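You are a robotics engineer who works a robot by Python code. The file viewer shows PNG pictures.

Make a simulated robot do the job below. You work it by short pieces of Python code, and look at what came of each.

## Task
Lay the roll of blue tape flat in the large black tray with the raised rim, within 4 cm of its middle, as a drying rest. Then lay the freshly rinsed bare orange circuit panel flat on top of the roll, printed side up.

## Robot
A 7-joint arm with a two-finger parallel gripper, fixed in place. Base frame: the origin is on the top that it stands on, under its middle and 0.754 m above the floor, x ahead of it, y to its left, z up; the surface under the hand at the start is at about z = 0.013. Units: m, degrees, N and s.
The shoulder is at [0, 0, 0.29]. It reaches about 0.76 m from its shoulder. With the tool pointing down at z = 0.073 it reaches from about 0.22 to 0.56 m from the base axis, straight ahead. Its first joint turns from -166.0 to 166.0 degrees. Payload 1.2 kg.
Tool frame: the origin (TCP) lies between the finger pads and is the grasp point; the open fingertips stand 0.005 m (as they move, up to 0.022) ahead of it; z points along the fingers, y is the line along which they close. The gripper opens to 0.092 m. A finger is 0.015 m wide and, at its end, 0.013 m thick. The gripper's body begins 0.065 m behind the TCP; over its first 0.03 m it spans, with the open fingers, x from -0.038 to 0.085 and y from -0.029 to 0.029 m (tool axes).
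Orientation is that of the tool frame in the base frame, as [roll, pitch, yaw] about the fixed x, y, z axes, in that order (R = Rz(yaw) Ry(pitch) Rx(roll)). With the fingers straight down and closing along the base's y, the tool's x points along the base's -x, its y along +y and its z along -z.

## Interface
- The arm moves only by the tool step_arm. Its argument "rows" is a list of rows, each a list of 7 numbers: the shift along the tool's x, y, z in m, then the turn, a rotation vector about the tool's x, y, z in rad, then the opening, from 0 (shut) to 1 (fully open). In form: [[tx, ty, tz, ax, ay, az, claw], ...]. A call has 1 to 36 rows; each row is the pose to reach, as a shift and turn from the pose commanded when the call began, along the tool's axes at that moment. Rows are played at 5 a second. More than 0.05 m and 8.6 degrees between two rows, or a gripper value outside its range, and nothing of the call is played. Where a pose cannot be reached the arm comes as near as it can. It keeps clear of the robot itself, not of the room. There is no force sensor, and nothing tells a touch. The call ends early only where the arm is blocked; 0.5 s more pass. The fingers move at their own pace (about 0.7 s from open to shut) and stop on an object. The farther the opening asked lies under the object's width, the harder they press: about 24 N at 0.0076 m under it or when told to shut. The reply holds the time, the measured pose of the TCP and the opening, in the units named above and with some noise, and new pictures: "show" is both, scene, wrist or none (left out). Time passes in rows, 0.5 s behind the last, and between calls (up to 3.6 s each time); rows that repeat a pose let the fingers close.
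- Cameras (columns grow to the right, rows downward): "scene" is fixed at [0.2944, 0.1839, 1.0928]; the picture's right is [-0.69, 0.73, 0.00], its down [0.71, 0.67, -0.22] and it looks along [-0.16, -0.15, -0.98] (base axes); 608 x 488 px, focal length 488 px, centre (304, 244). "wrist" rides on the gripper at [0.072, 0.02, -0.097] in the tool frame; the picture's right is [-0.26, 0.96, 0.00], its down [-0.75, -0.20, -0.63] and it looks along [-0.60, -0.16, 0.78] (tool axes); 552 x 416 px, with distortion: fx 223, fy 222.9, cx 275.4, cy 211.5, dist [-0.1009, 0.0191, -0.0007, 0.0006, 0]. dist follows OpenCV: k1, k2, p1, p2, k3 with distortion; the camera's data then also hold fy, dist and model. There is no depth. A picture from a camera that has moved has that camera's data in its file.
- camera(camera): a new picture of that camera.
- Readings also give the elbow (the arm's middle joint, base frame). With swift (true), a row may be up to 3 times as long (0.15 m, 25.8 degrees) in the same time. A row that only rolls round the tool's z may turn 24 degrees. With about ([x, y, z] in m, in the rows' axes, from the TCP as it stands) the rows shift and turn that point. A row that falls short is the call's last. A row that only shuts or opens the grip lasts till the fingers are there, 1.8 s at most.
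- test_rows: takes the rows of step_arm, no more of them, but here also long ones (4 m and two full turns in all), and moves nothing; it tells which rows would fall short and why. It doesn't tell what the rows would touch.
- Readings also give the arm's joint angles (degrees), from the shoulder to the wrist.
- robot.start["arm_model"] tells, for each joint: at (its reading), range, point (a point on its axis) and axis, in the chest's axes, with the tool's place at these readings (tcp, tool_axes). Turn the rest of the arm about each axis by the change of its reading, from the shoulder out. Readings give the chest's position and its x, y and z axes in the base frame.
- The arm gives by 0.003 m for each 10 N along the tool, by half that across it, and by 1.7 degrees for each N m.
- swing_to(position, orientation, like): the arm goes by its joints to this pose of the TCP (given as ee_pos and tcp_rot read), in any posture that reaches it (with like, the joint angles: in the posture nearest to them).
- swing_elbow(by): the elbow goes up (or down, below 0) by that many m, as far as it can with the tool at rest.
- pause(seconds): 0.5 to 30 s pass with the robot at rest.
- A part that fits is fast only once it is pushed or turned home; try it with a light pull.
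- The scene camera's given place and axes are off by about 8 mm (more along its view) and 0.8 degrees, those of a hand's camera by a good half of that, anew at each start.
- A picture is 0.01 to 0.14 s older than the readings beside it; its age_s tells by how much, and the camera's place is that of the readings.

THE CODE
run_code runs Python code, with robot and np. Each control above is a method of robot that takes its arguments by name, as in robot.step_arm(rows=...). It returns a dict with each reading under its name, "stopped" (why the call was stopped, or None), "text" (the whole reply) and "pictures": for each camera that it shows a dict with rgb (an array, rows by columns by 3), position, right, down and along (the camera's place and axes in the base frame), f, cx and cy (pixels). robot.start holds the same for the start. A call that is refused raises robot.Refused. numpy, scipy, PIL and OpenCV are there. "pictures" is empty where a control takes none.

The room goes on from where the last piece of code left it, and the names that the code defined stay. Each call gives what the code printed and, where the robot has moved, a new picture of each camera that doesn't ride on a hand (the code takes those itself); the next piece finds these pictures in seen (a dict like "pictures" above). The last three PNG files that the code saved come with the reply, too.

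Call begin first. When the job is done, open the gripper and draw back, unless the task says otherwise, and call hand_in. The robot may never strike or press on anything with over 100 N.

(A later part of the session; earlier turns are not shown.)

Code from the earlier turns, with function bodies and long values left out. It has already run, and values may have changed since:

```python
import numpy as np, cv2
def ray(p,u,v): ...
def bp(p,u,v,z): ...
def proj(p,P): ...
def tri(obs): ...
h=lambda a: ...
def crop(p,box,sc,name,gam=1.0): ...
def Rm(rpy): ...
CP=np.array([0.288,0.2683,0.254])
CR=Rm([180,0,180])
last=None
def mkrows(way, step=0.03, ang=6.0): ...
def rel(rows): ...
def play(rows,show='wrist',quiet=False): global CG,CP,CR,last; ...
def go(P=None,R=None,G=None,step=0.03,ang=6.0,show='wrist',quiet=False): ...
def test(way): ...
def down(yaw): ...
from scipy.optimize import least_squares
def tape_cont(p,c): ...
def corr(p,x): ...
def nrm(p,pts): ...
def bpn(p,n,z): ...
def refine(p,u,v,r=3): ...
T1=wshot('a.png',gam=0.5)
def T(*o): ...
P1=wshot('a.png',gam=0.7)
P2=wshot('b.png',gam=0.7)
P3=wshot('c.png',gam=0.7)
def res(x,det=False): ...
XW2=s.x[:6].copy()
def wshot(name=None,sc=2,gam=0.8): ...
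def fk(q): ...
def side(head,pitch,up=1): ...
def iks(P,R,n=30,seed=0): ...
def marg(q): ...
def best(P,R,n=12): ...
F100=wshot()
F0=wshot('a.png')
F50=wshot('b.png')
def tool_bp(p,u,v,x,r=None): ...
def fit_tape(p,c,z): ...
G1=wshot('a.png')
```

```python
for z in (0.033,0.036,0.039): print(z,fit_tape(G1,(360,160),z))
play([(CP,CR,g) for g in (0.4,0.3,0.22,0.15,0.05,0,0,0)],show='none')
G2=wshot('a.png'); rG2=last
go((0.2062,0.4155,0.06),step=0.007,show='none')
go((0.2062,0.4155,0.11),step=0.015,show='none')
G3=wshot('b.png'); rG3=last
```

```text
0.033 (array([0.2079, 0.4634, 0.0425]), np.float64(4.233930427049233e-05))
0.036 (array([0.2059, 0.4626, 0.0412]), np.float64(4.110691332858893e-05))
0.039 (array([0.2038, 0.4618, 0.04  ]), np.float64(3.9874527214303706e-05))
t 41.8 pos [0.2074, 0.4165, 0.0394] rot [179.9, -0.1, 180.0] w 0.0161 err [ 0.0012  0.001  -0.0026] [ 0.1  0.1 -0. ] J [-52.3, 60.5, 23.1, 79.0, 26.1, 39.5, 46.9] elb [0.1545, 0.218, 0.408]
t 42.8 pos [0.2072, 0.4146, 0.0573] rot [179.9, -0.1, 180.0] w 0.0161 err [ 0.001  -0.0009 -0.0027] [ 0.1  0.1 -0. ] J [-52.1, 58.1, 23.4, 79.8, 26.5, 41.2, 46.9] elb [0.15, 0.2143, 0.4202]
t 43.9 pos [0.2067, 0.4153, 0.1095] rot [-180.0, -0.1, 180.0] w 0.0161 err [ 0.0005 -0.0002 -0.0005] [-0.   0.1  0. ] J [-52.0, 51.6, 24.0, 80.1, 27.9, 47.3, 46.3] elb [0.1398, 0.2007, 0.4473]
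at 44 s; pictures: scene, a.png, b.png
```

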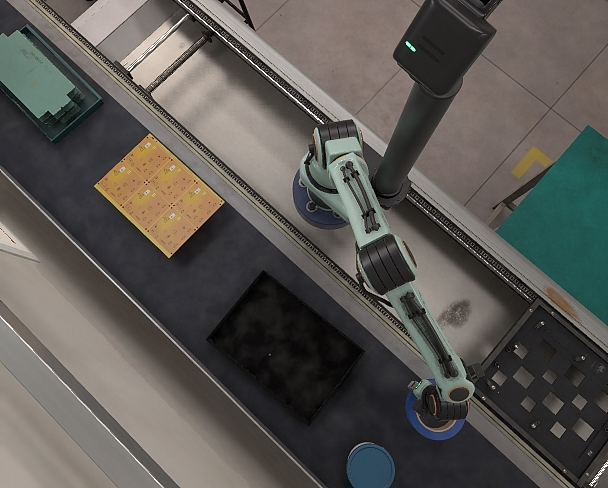

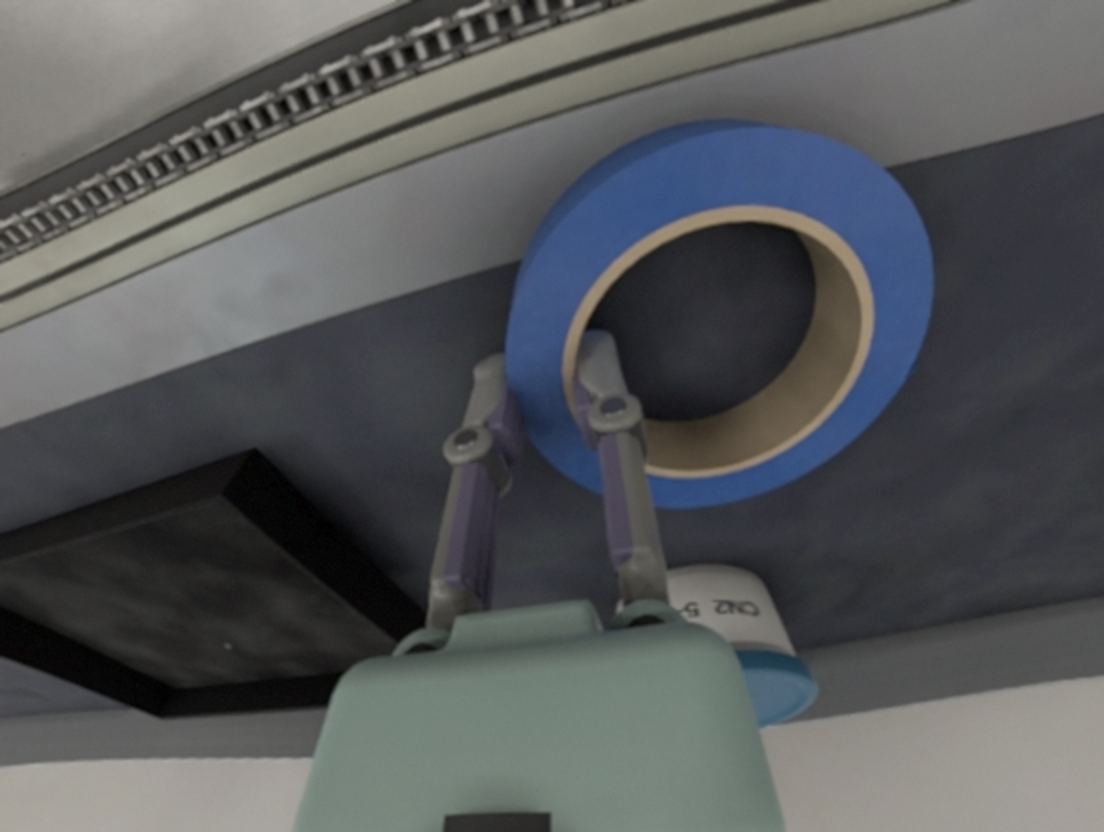

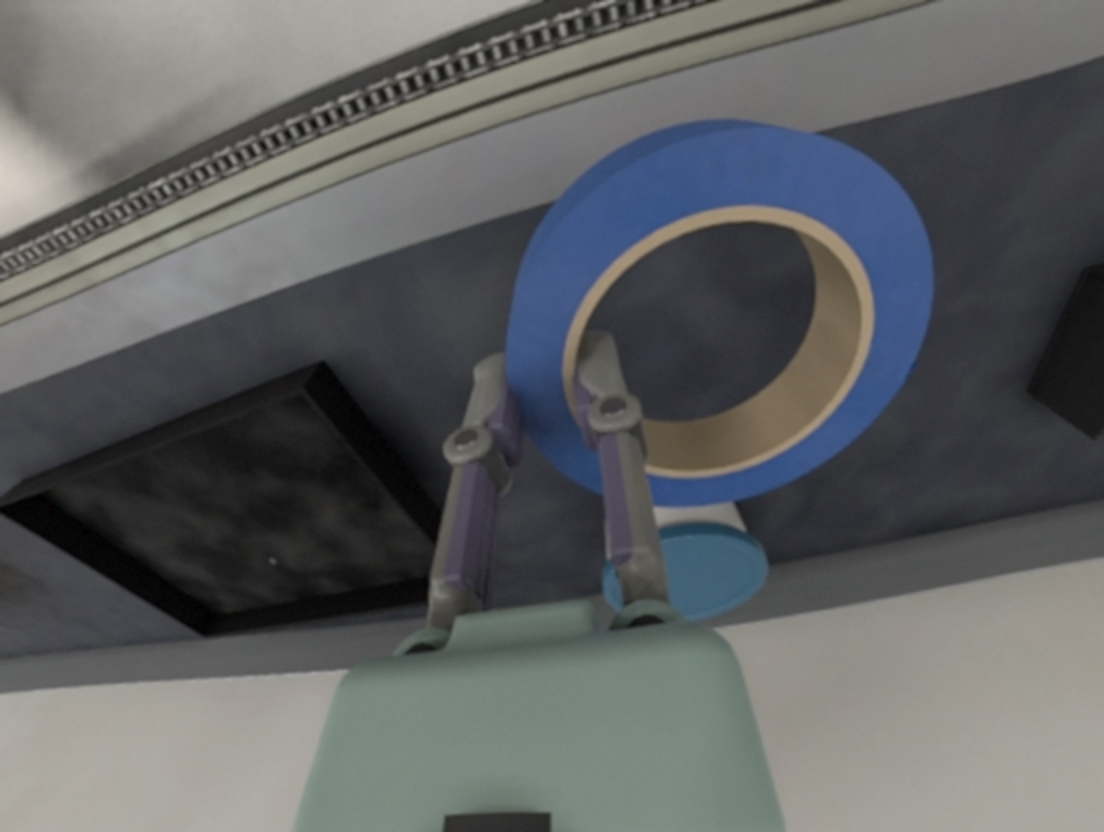

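```python
c,_=fit_tape(G2,(360,170),0.0348); print(c); off=c[:2]-np.array(rG2['ee_pos'][:2]); print(off)
tgt=np.array([0.330,0.161])
go((*(tgt-off),0.11),step=0.025,show='none')
H1=wshot('a.png',gam=0.6)
go((*(tgt-off),0.06),step=0.012,show='none')
H2=wshot('b.png',gam=0.6)
```

```text
[0.2101 0.4612 0.0418]
[0.0027 0.0447]
t 47.0 pos [0.3284, 0.1154, 0.1081] rot [179.9, -0.1, 180.0] w 0.0161 err [ 0.0011 -0.0009 -0.0019] [ 0.1  0.1 -0. ] J [-11.2, 32.9, 11.4, 115.9, 7.1, 31.5, 17.1] elb [0.1794, 0.041, 0.5135]
t 48.4 pos [0.3284, 0.1159, 0.0588] rot [179.9, 0.0, 180.0] w 0.0161 err [ 0.0011 -0.0004 -0.0012] [ 0.1 -0.  -0. ] J [-11.9, 41.1, 10.6, 115.5, 7.5, 23.7, 17.0] elb [0.2098, 0.048, 0.4911]
at 48 s; pictures: scene, a.png, b.png
```

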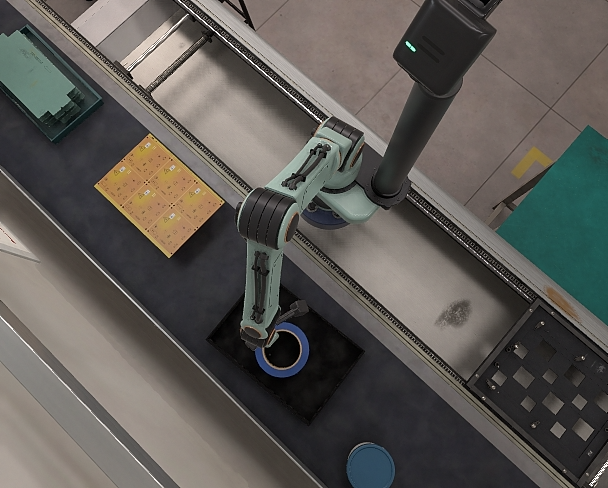

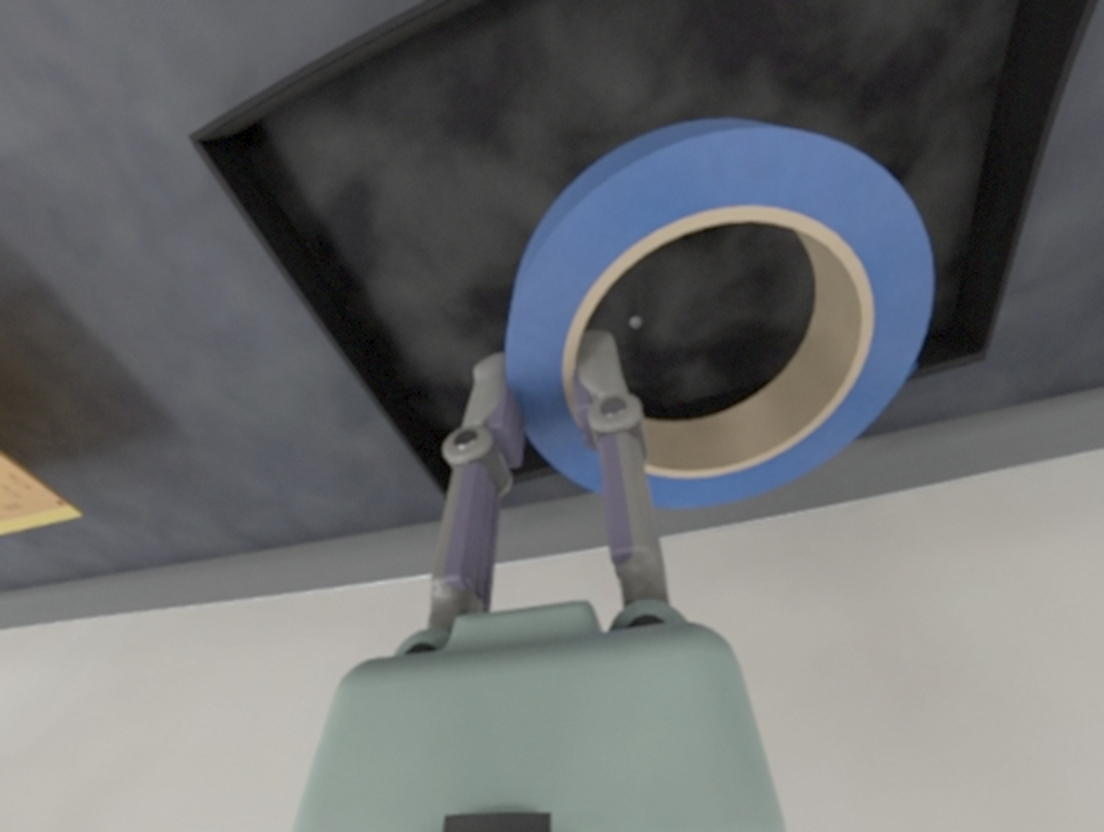

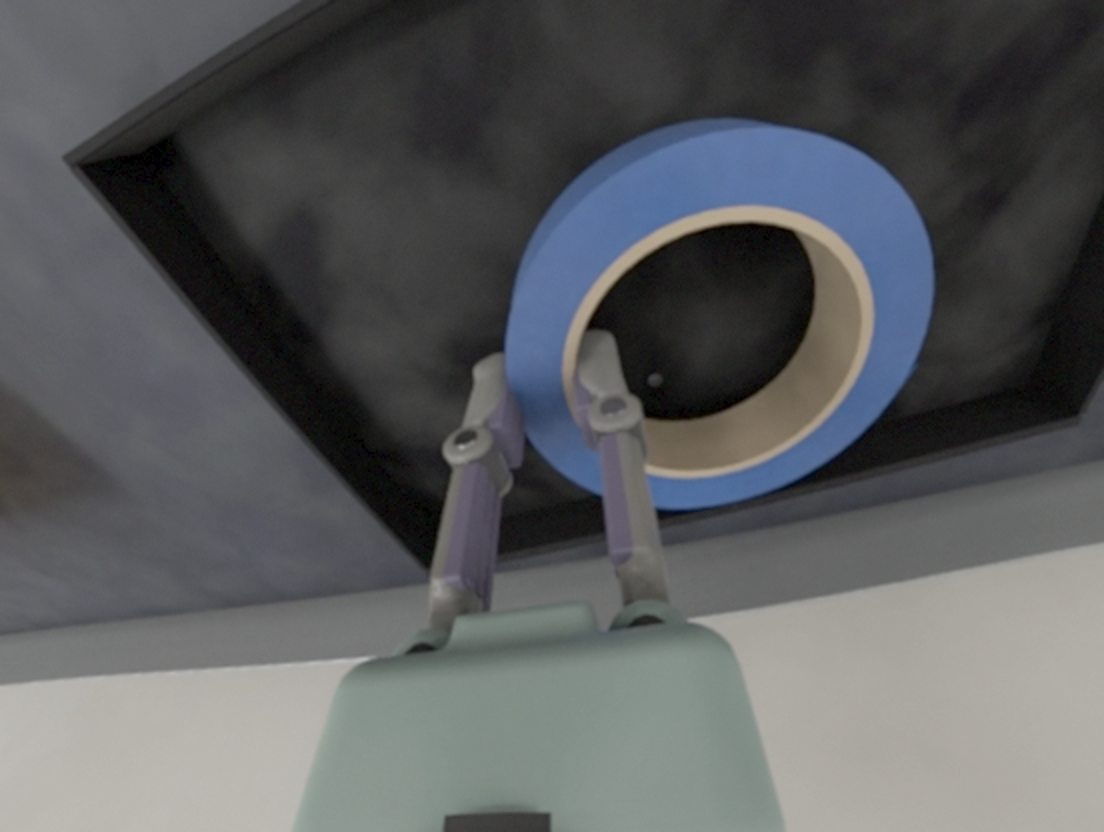

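```python
print(T((H1,635,322),(H2,655,380),(T1,646,451)))
for z in (0.047,0.044,0.0425):
    go((*(tgt-off),z),step=0.005,show='none')
    p=wshot('a.png',gam=0.6)
    zz=last['ee_pos'][2]-0.0046
    print(z,fit_tape(p,(360,170),zz))
```

```text
(array([0.3577, 0.1493, 0.0152]), array([0.0014, 0.0009, 0.0024]))
t 49.4 pos [0.3275, 0.1159, 0.0465] rot [179.9, 0.0, 180.0] w 0.0161 err [ 0.0002 -0.0004 -0.0005] [ 0.1 -0.  -0. ] J [-12.1, 43.6, 10.4, 115.1, 7.6, 21.6, 16.9] elb [0.2168, 0.0539, 0.4812]
0.047 (array([0.3303, 0.1621, 0.0413]), np.float64(5.746527242660145e-05))
t 49.8 pos [0.3289, 0.116, 0.0434] rot [179.9, 0.0, 180.0] w 0.0161 err [ 0.0016 -0.0003 -0.0006] [ 0.1 -0.  -0. ] J [-12.1, 43.9, 10.3, 115.1, 7.5, 21.3, 16.9] elb [0.2146, 0.0524, 0.4773]
0.044 (array([0.332 , 0.1615, 0.0418]), np.float64(5.753428220497775e-05))
t 50.2 pos [0.3289, 0.116, 0.0434] rot [179.9, -0.1, 180.0] w 0.0161 err [ 0.0016 -0.0003  0.0009] [ 0.1  0.1 -0. ] J [-12.1, 43.9, 10.3, 115.0, 7.6, 21.4, 16.9] elb [0.2146, 0.0524, 0.4773]
0.0425 (array([0.332 , 0.1615, 0.0418]), np.float64(5.484072468473435e-05))
at 50 s; pictures: scene, a.png
```

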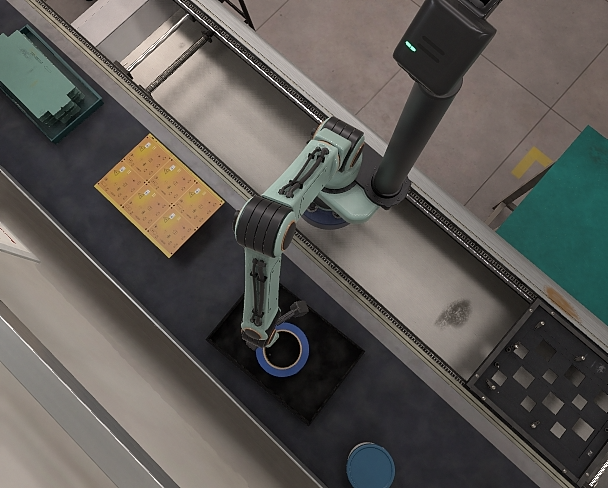

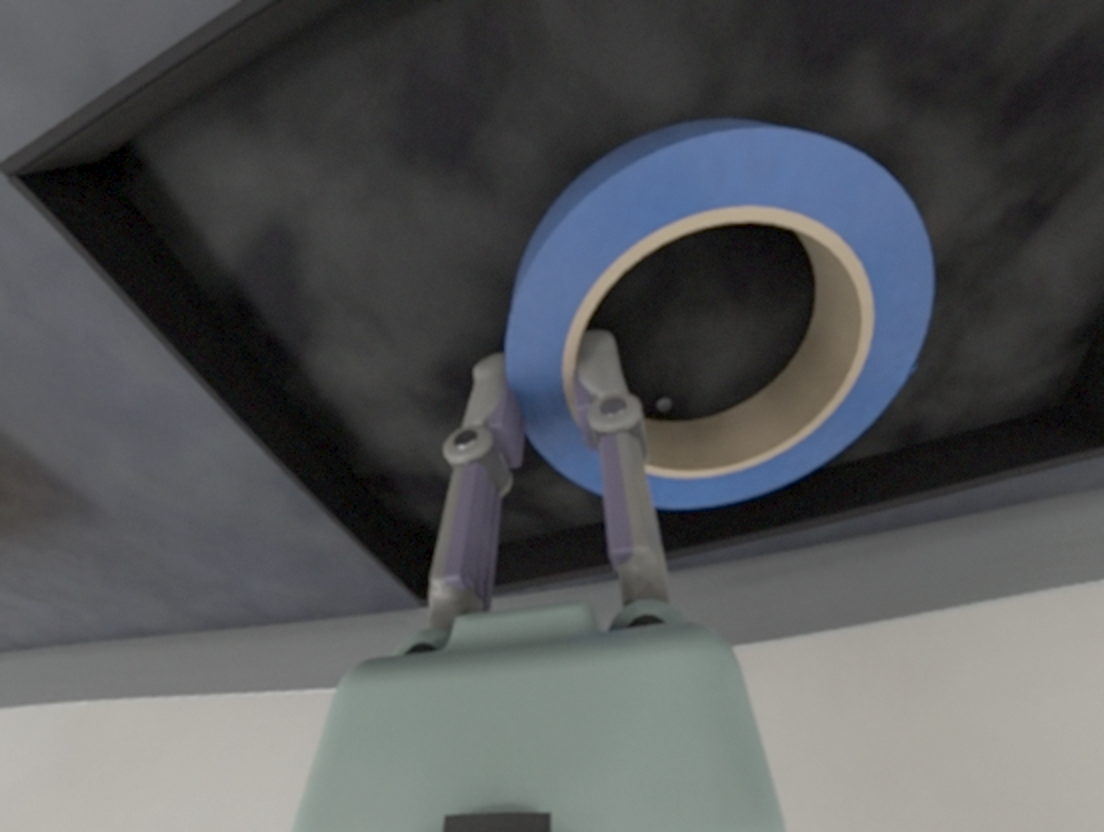

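```python
go((*(tgt-off),0.041),step=0.005,show='none')
p=wshot(); print(fit_tape(p,(360,170),last['ee_pos'][2]-0.0046))
play([(CP,CR,g) for g in (0.12,0.2,0.27,0.35,0.42,0.42)],show='none')
H3=wshot('a.png',gam=0.6)
for z in (0.035,0.037,0.039):print(fit_tape(H3,(360,170),z))
go((*(tgt-off),0.13),step=0.015,show='none')
H4=wshot('b.png',gam=0.6)
```

```text
t 50.5 pos [0.3289, 0.116, 0.0434] rot [179.9, -0.1, 180.0] w 0.0161 err [ 0.0016 -0.0003  0.0024] [ 0.1  0.1 -0. ] J [-12.1, 43.9, 10.3, 115.0, 7.5, 21.4, 16.9] elb [0.2146, 0.0524, 0.4773]
(array([0.332 , 0.1615, 0.0418]), np.float64(5.03339258495209e-05))
t 52.5 pos [0.3278, 0.1156, 0.0391] rot [179.9, -0.1, 180.0] w 0.0388 err [ 0.0005 -0.0007 -0.0019] [ 0.1  0.1 -0. ] J [-12.1, 44.8, 10.3, 114.9, 7.6, 20.8, 16.8] elb [0.2151, 0.0544, 0.4739]
(array([0.3354, 0.1638, 0.0439]), np.float64(6.336343467459376e-05))
(array([0.3339, 0.1633, 0.043 ]), np.float64(6.211186656483626e-05))
(array([0.3324, 0.1627, 0.0421]), np.float64(6.086031169323021e-05))
t 54.2 pos [0.3272, 0.1166, 0.1289] rot [179.9, -0.1, 180.0] w 0.0388 err [-0.0001  0.0003 -0.0011] [ 0.1  0.1 -0. ] J [-11.0, 29.6, 11.6, 115.7, 6.8, 35.1, 17.3] elb [0.1652, 0.0379, 0.5298]
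at 54 s; pictures: scene, a.png, b.png
```

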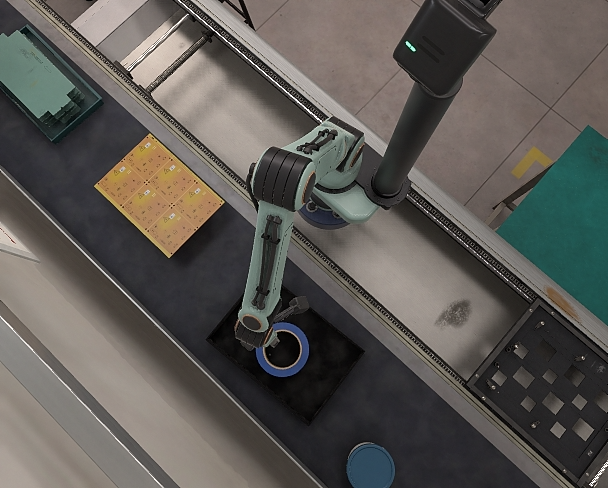

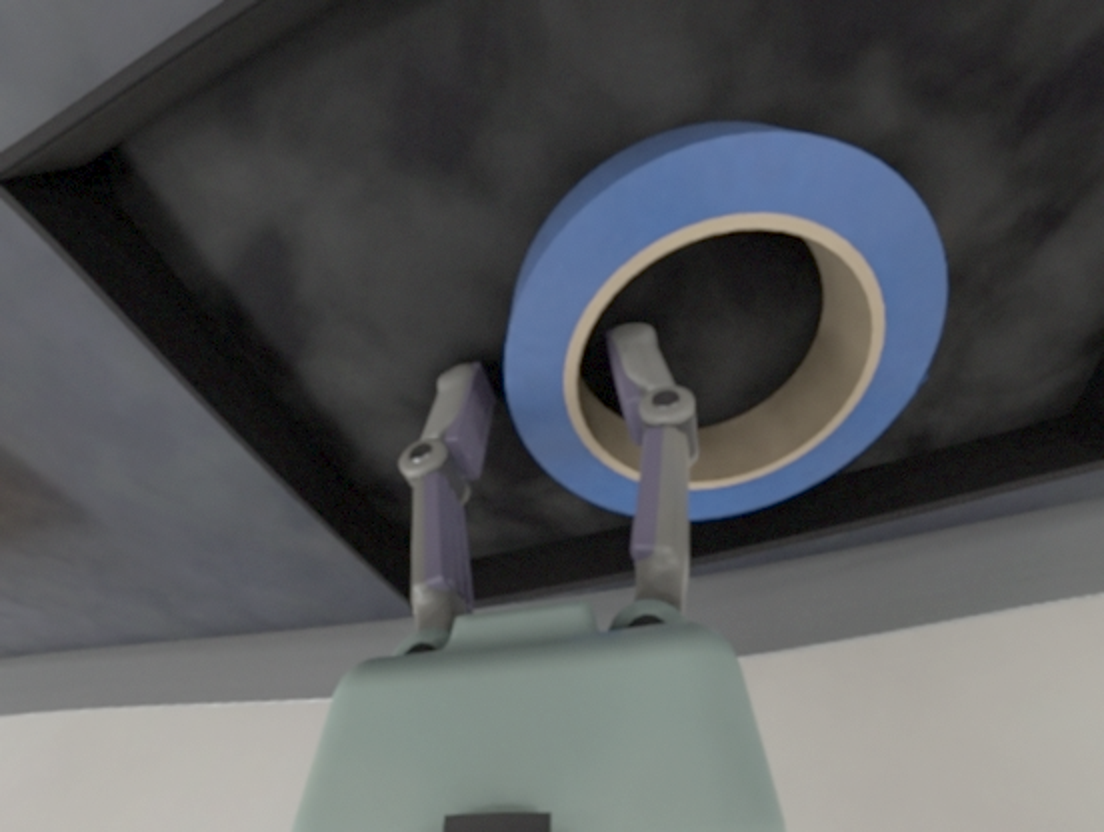

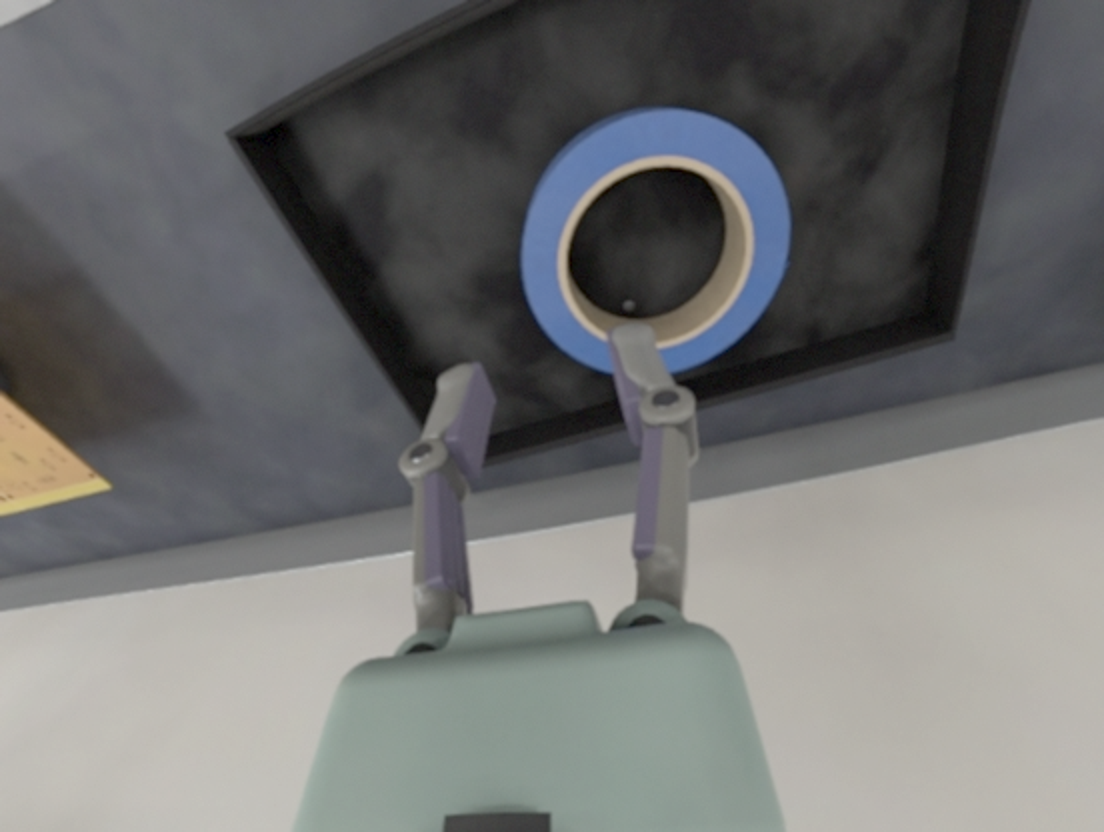

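```python
for z in (0.037,0.039,0.041):print(fit_tape(H4,(328,125),z))
Rtop=np.c_[[0,0,1],[-1,0,0],[0,-1,0]].astype(float); print(np.linalg.det(Rtop))
way=[((0.30,0.08,0.2),down(270),0.42),((0.271,-0.08,0.17),Rtop,0.42),((0.271,-0.08,0.16),side(-90,5),0.42),((0.271,-0.105,0.08),side(-90,5),0.42),((0.271,-0.155,0.073),side(-90,0),0.42)]
r=test(way); print({k:v for k,v in r.items() if k!='text'})
```

```text
(array([0.3324, 0.1629, 0.042 ]), np.float64(0.0003024183297215648))
(array([0.3317, 0.1626, 0.0416]), np.float64(0.00029919180017501596))
(array([0.3309, 0.1623, 0.0411]), np.float64(0.00029596521182518215))
1.0
would fall short: row 3, 4, 5 (row 3: joint 4 at its end (1 is at the shoulder); short by 0.005 m and 134.0 degrees; another posture of the arm reaches the last pose)
{'stopped': None, 'would fall short': 'row 3, 4, 5 (row 3: joint 4 at its end (1 is at the shoulder); short by 0.005 m and 134.0 degrees; another posture of the arm reaches the last pose)', 'pictures': {}}
at 54 s; pictures: scene
```

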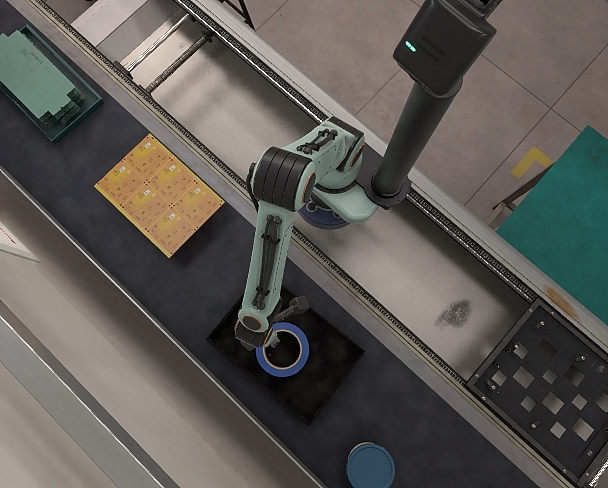

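```python
def test(way,step=0.1,ang=20):
    r=robot.test_rows(rows=rel(mkrows(way,step,ang))[:36]); print(r['text']); return r
test(way[:2])
go(*way[0],ang=8,show='none')
test(way[1:])
```

```text
every row is in reach
t 56.9 pos [0.3013, 0.0796, 0.1987] rot [-180.0, 0.0, -90.1] w 0.0388 err [ 0.0013 -0.0004 -0.0013] [-0.  -0.  -0.1] J [-12.8, 13.7, 2.5, 121.3, 0.8, 45.0, -75.2] elb [0.0958, 0.0222, 0.5643]
every row is in reach
at 57 s; pictures: scene
```

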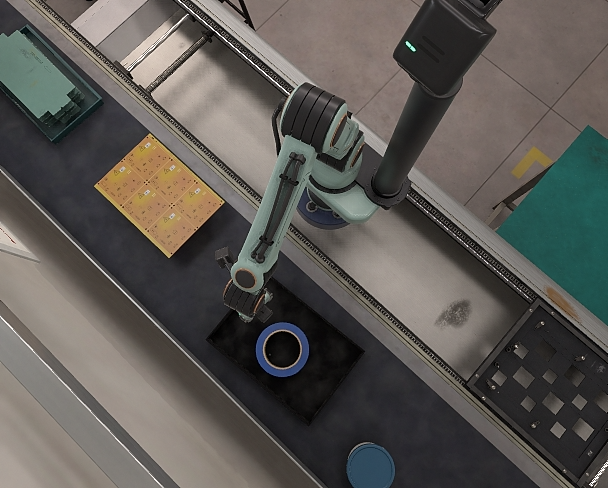

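```python
go(*way[1],ang=6,show='none')
V1=wshot('a.png',gam=0.7)
sc=robot.camera(camera='scene')['pictures']['scene']
crop(sc,(150,180,400,380),5,'b.png',0.7)
```

```text
t 60.3 pos [0.273, -0.0799, 0.1688] rot [102.4, -89.9, -12.5] w 0.0388 err [ 0.002   0.0001 -0.0012] [ 0.   0.1 -0.1] J [-48.2, 66.0, -18.2, 120.7, 69.0, 38.8, -83.3] elb [0.1909, 0.1999, 0.3831]
at 60 s; pictures: scene, a.png, b.png
```

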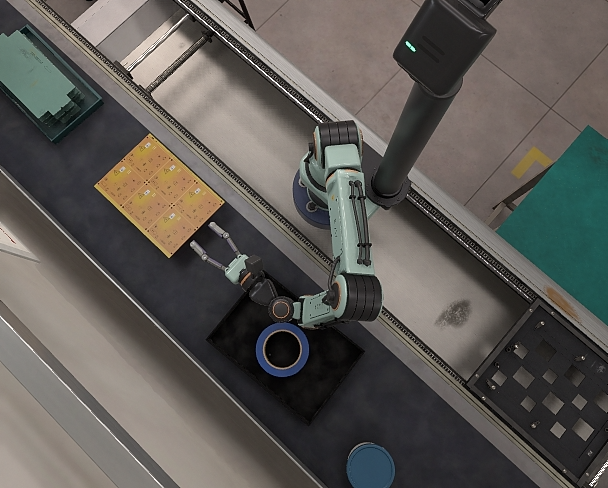

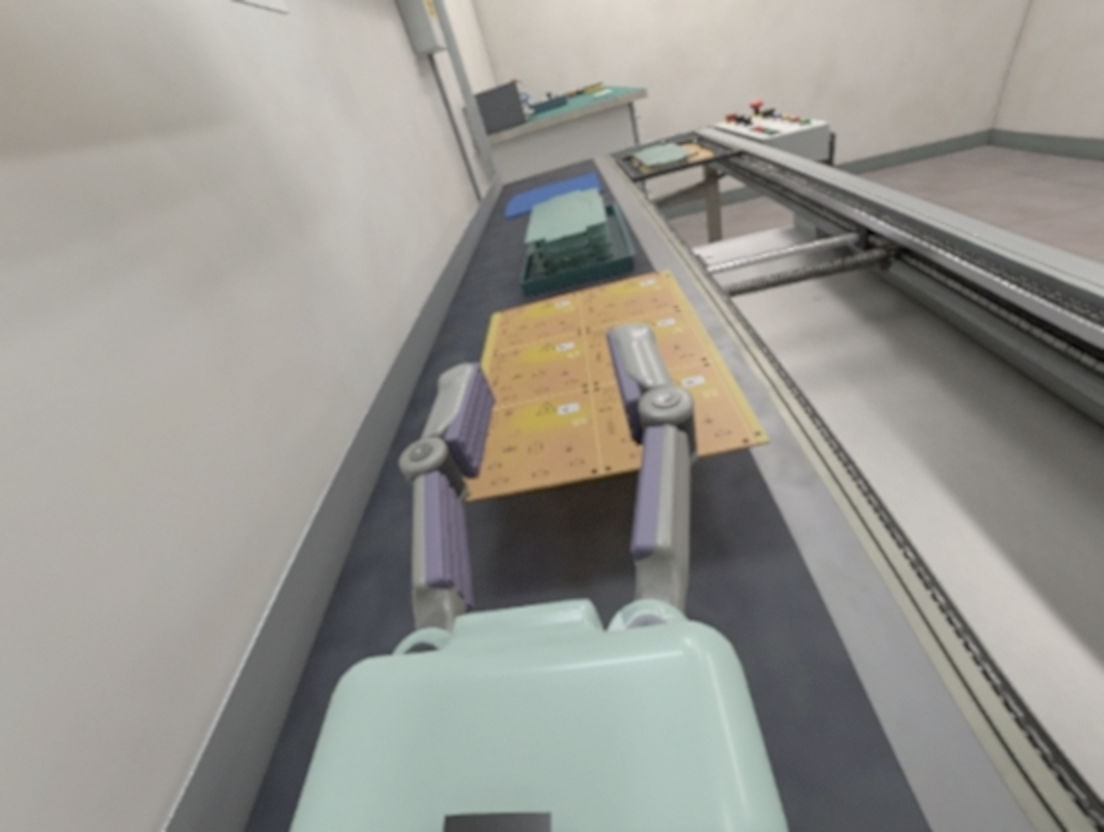

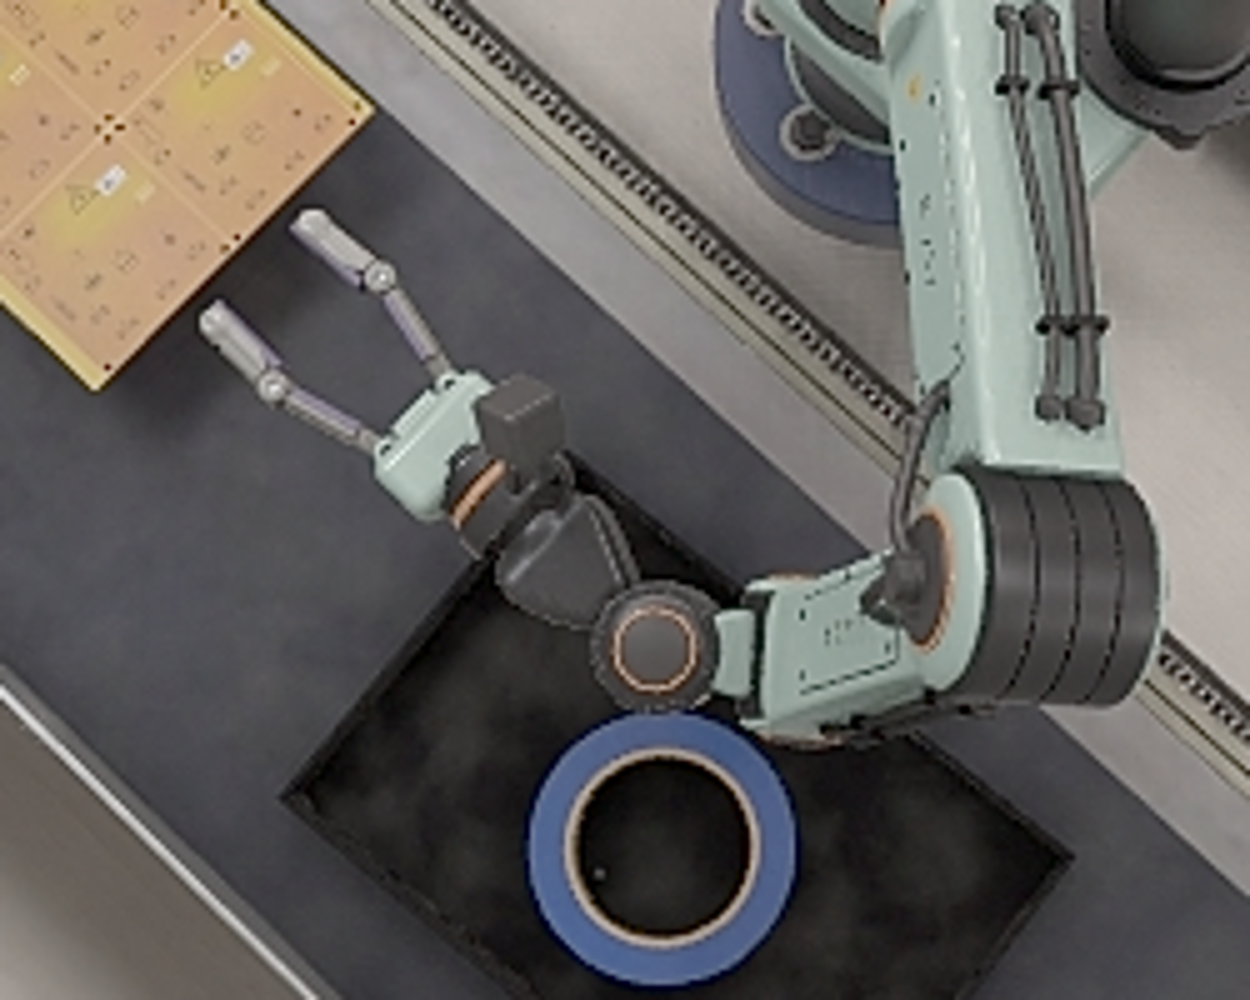

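```python
go((0.271,-0.085,0.16),side(-90,5),ang=8,show='none')
go((0.271,-0.095,0.10),side(-90,5),step=0.015,show='none')
V2=wshot('a.png',gam=0.7)
print(fk(last['joint angles'])[2])
go((0.271,-0.105,0.077),side(-90,5),step=0.008,show='none')
V3=wshot('b.png',gam=0.7)
print(fk(last['joint angles'])[2])
```

```text
t 63.1 pos [0.2723, -0.0846, 0.1579] rot [94.9, 0.0, -0.3] w 0.0388 err [ 0.0013  0.0004 -0.0021] [-0.1  0.  -0.3] J [-51.2, 64.9, -23.5, 122.5, 58.4, 38.0, -169.7] elb [0.1841, 0.2049, 0.3855]
t 64.5 pos [0.2699, -0.094, 0.0971] rot [94.9, -0.1, -0.3] w 0.0388 err [-0.0011  0.001  -0.0029] [-0.1 -0.1 -0.3] J [-47.5, 75.9, -20.1, 116.5, 55.7, 36.6, -162.6] elb [0.2015, 0.2057, 0.3323]
[[0.     0.     0.1894]
 [0.     0.     0.2894]
 [0.0571 0.0622 0.3106]
 [0.2023 0.2055 0.3327]
 [0.241  0.1426 0.1275]
 [0.2716 0.1002 0.1142]
 [0.2713 0.0305 0.1083]]
t 65.8 pos [0.2701, -0.1052, 0.0757] rot [94.9, -0.1, -0.2] w 0.0388 err [-0.0009 -0.0002 -0.0013] [-0.1 -0.1 -0.2] J [-45.6, 80.3, -19.5, 113.9, 54.7, 35.2, -160.4] elb [0.2102, 0.1987, 0.3118]
[[0.     0.     0.1894]
 [0.     0.     0.2894]
 [0.0601 0.0613 0.3041]
 [0.2105 0.2007 0.3103]
 [0.2424 0.1332 0.1054]
 [0.2715 0.0901 0.0913]
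 [0.2713 0.0203 0.0853]]
at 66 s; pictures: scene, a.png, b.png
```

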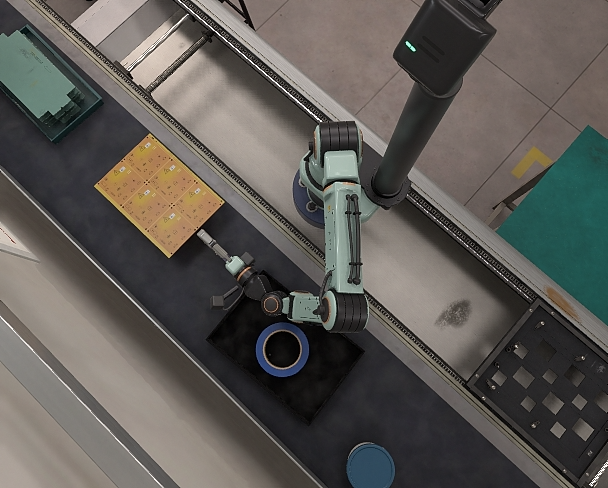

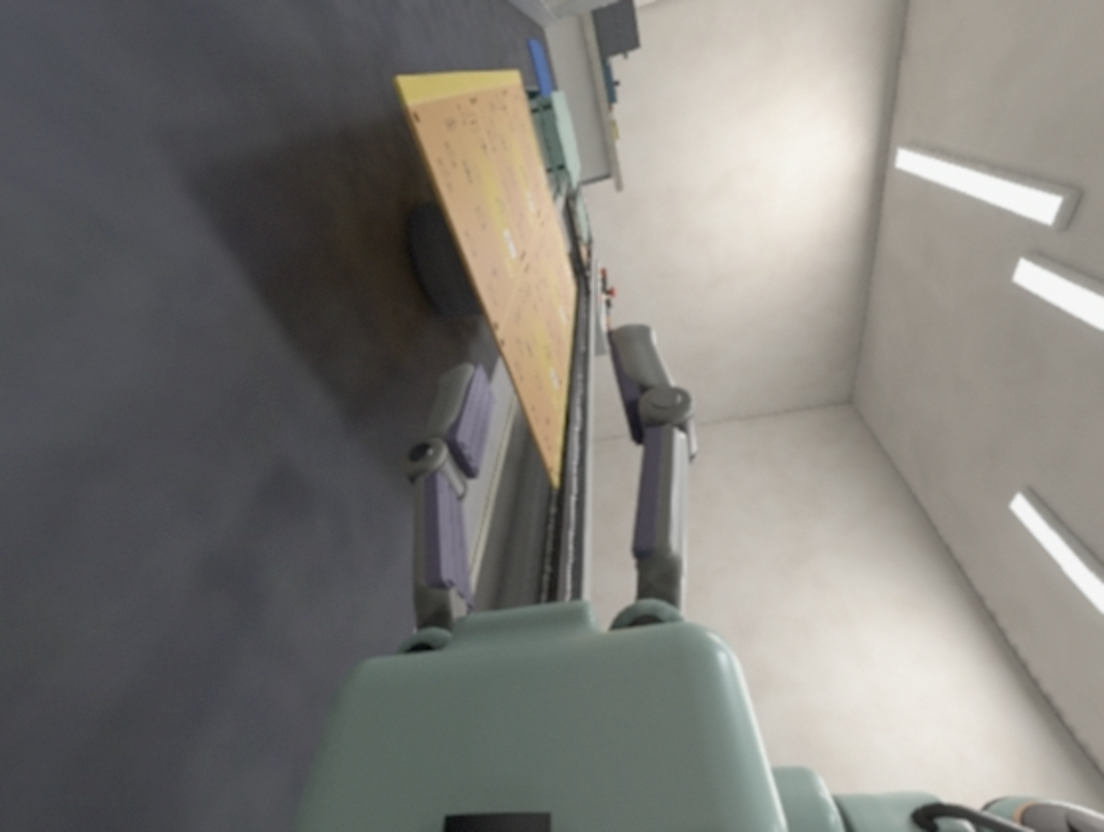

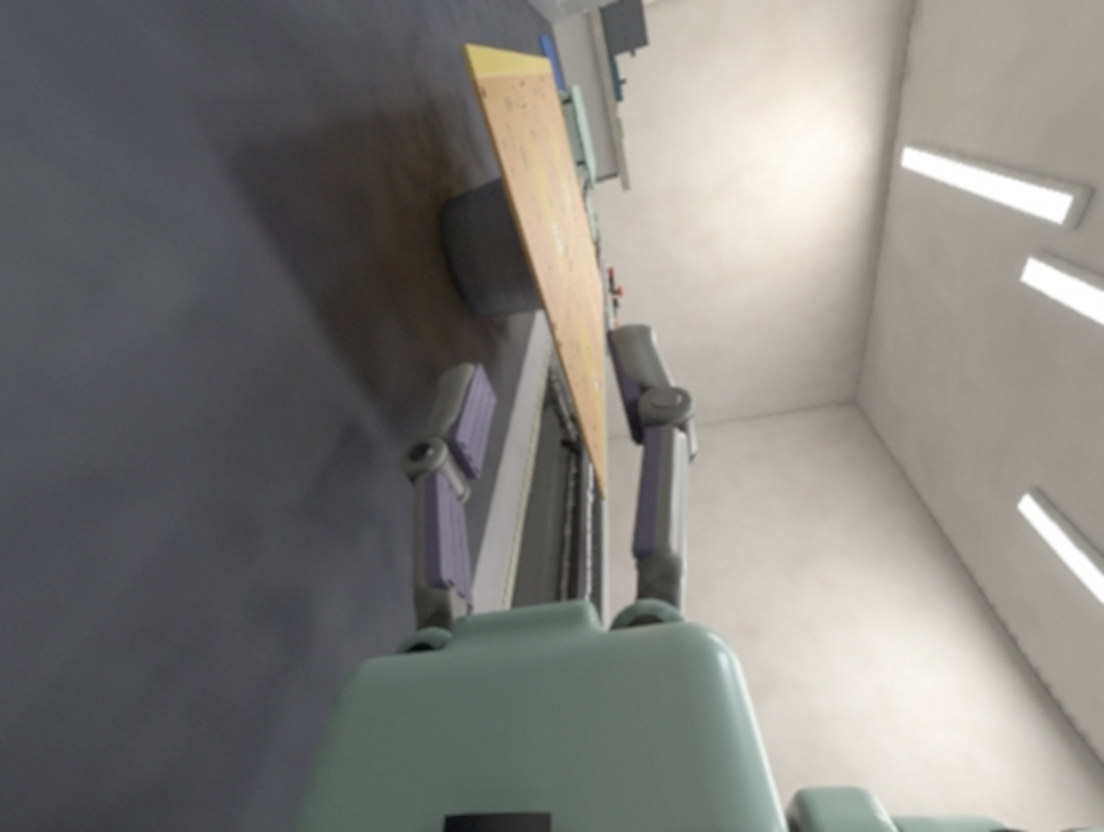

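```python
P1c,P2c,P3c=[corr(p,XW2) for p in (P1,P2,P3)]
print('++',T((V2,396,76),(V3,466,44),(P1c,683,295),(P2c,885,282)))
print('-+',T((V2,558,490),(V3,605,499),(P1c,361,326),(V1,769,440)))
print('+-',T((V2,519,70),(V3,549,58),(P2c,522,475),(P3c,334,209)))
for u,v in [(470,190),(441,215),(447,265),(470,305),(490,316)]: print(bp(V3,h(u),h(v),0.012))
Pc=np.array([[0.3548,-0.1425,0.073],[0.1865,-0.143,0.073],[0.1868,-0.379,0.073],[0.355,-0.378,0.073]])
print(proj(V3,Pc)*2+.5,proj(V2,Pc)*2+.5)
crop(V3,(200,10,340,260),4,'a.png',0.6)
```

```text
++ (array([ 0.3548, -0.1423,  0.0738]), array([0.0006, 0.0003, 0.0013, 0.0009]))
-+ (array([ 0.1857, -0.144 ,  0.0741]), array([0.0006, 0.0011, 0.0016, 0.0017]))
+- (array([ 0.3549, -0.3778,  0.0744]), array([0.0006, 0.0006, 0.0009, 0.0008]))
[ 0.2994 -0.3113  0.012 ]
[ 0.3011 -0.2473  0.012 ]
[ 0.2805 -0.229   0.012 ]
[ 0.2535 -0.2374  0.012 ]
[ 0.2341 -0.2615  0.012 ]
[[461.9927  45.2074]
 [603.1574 502.0805]
 [600.4717 287.6928]
 [547.7461  58.9202]] [[391.6016  77.6916]
 [554.3366 489.7611]
 [574.1462 288.2503]
 [516.3495  69.8786]]
at 66 s; pictures: a.png
```

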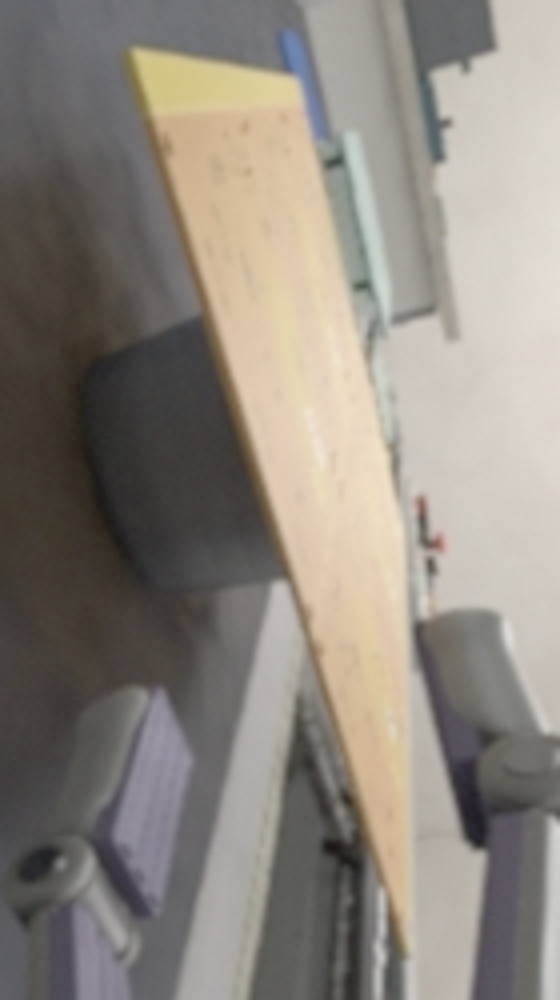

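```python
go((0.2712,-0.135,0.076),side(-90,4),step=0.008,show='none')
go((0.2712,-0.1545,0.076),side(-90,3),step=0.006,show='none')
V4=wshot('a.png',gam=0.7)
print(fk(last['joint angles'])[2][4:])
sc=robot.camera(camera='scene')['pictures']['scene']
crop(sc,(150,180,400,380),5,'b.png',0.7)
```

```text
t 67.0 pos [0.2722, -0.1342, 0.0752] rot [94.2, 0.0, -0.2] w 0.0388 err [ 0.001   0.0008 -0.0008] [ 0.2 -0.  -0.2] J [-42.3, 82.0, -21.6, 115.2, 53.4, 30.4, -159.4] elb [0.2263, 0.1878, 0.3061]
t 68.2 pos [0.2711, -0.1558, 0.0752] rot [92.7, 0.0, -0.3] w 0.0388 err [-0.0001 -0.0013 -0.0008] [-0.3  0.  -0.3] J [-40.2, 84.1, -23.2, 115.2, 53.0, 27.9, -158.9] elb [0.2313, 0.1794, 0.2936]
[[ 0.2489  0.0874  0.0947]
 [ 0.2722  0.0402  0.0833]
 [ 0.2718 -0.0298  0.0799]]
at 68 s; pictures: scene, a.png, b.png
```

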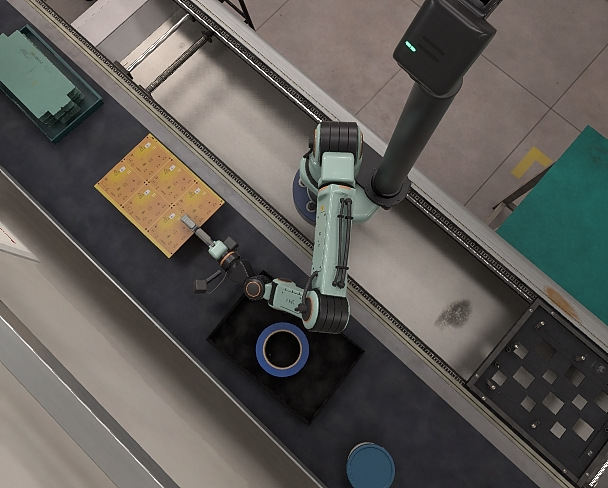

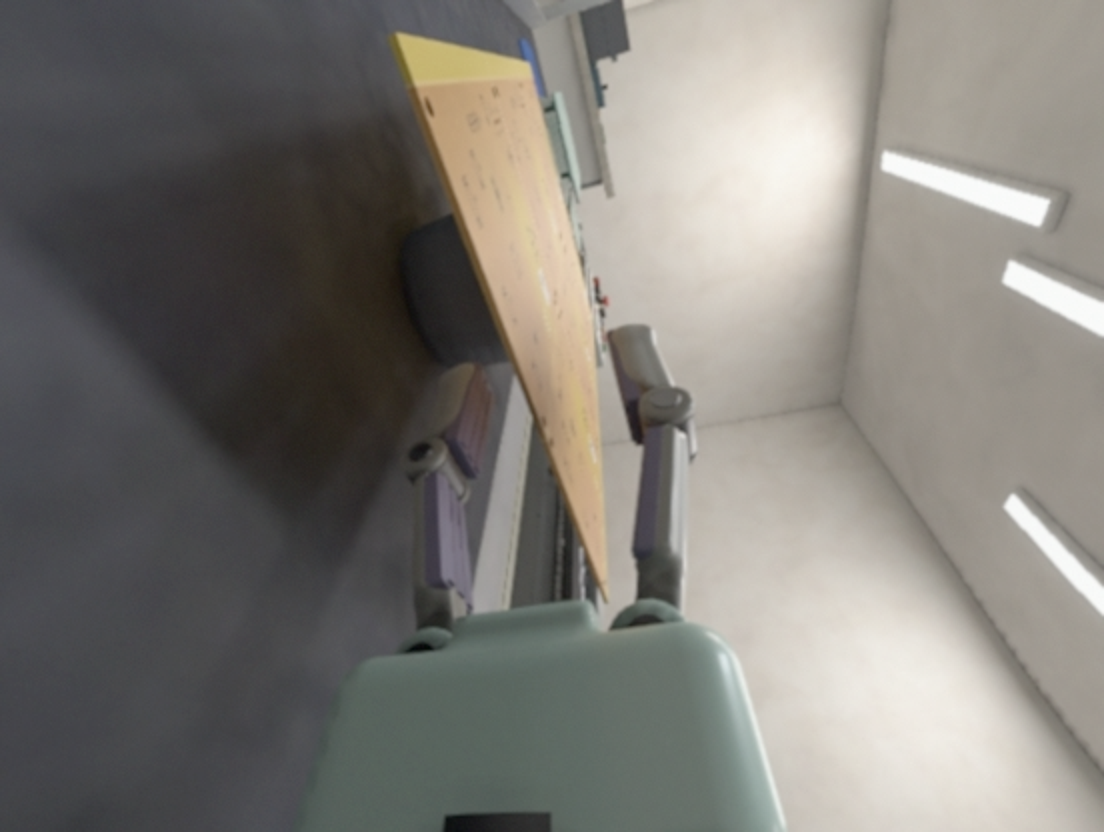

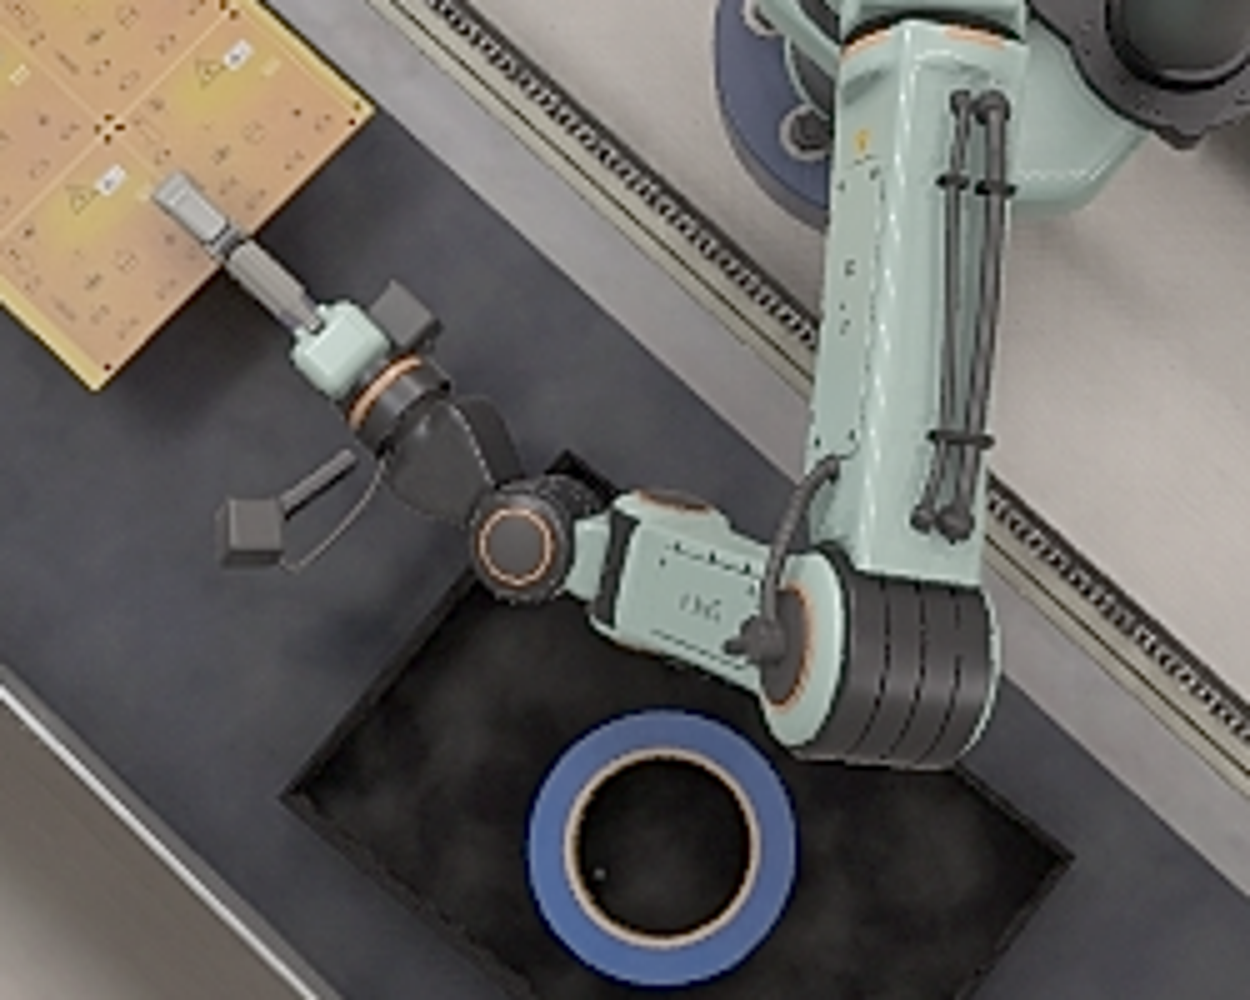

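```python
R3=side(-90,3)
rows=[(np.array([0.2712,-0.1545,z]),R3,g) for z,g in [(0.076,0.35),(0.076,0.28),(0.076,0.21),(0.076,0.15),(0.077,0.11),(0.078,0.08),(0.0795,0.06),(0.081,0.03),(0.082,0.0),(0.082,0),(0.082,0)]]
play(rows,show='none')
V5=wshot('a.png',gam=0.7)
go((0.2712,-0.1545,0.105),step=0.004,show='none')
V6=wshot('b.png',gam=0.7); rV6=last
```

```text
t 71.8 pos [0.2709, -0.1553, 0.0806] rot [92.8, 0.1, -0.3] w 0.0016 err [-0.0003 -0.0008 -0.0014] [-0.2  0.1 -0.3] J [-40.5, 82.9, -23.5, 116.3, 53.0, 27.6, -159.2] elb [0.2281, 0.1819, 0.2982]
t 73.5 pos [0.2723, -0.1553, 0.1035] rot [93.0, 0.0, -0.1] w 0.0016 err [ 0.0011 -0.0008 -0.0015] [-0.   0.  -0.1] J [-41.2, 78.5, -25.0, 119.8, 52.8, 26.7, -160.9] elb [0.2255, 0.1821, 0.3216]
at 73 s; pictures: scene, a.png, b.png
```

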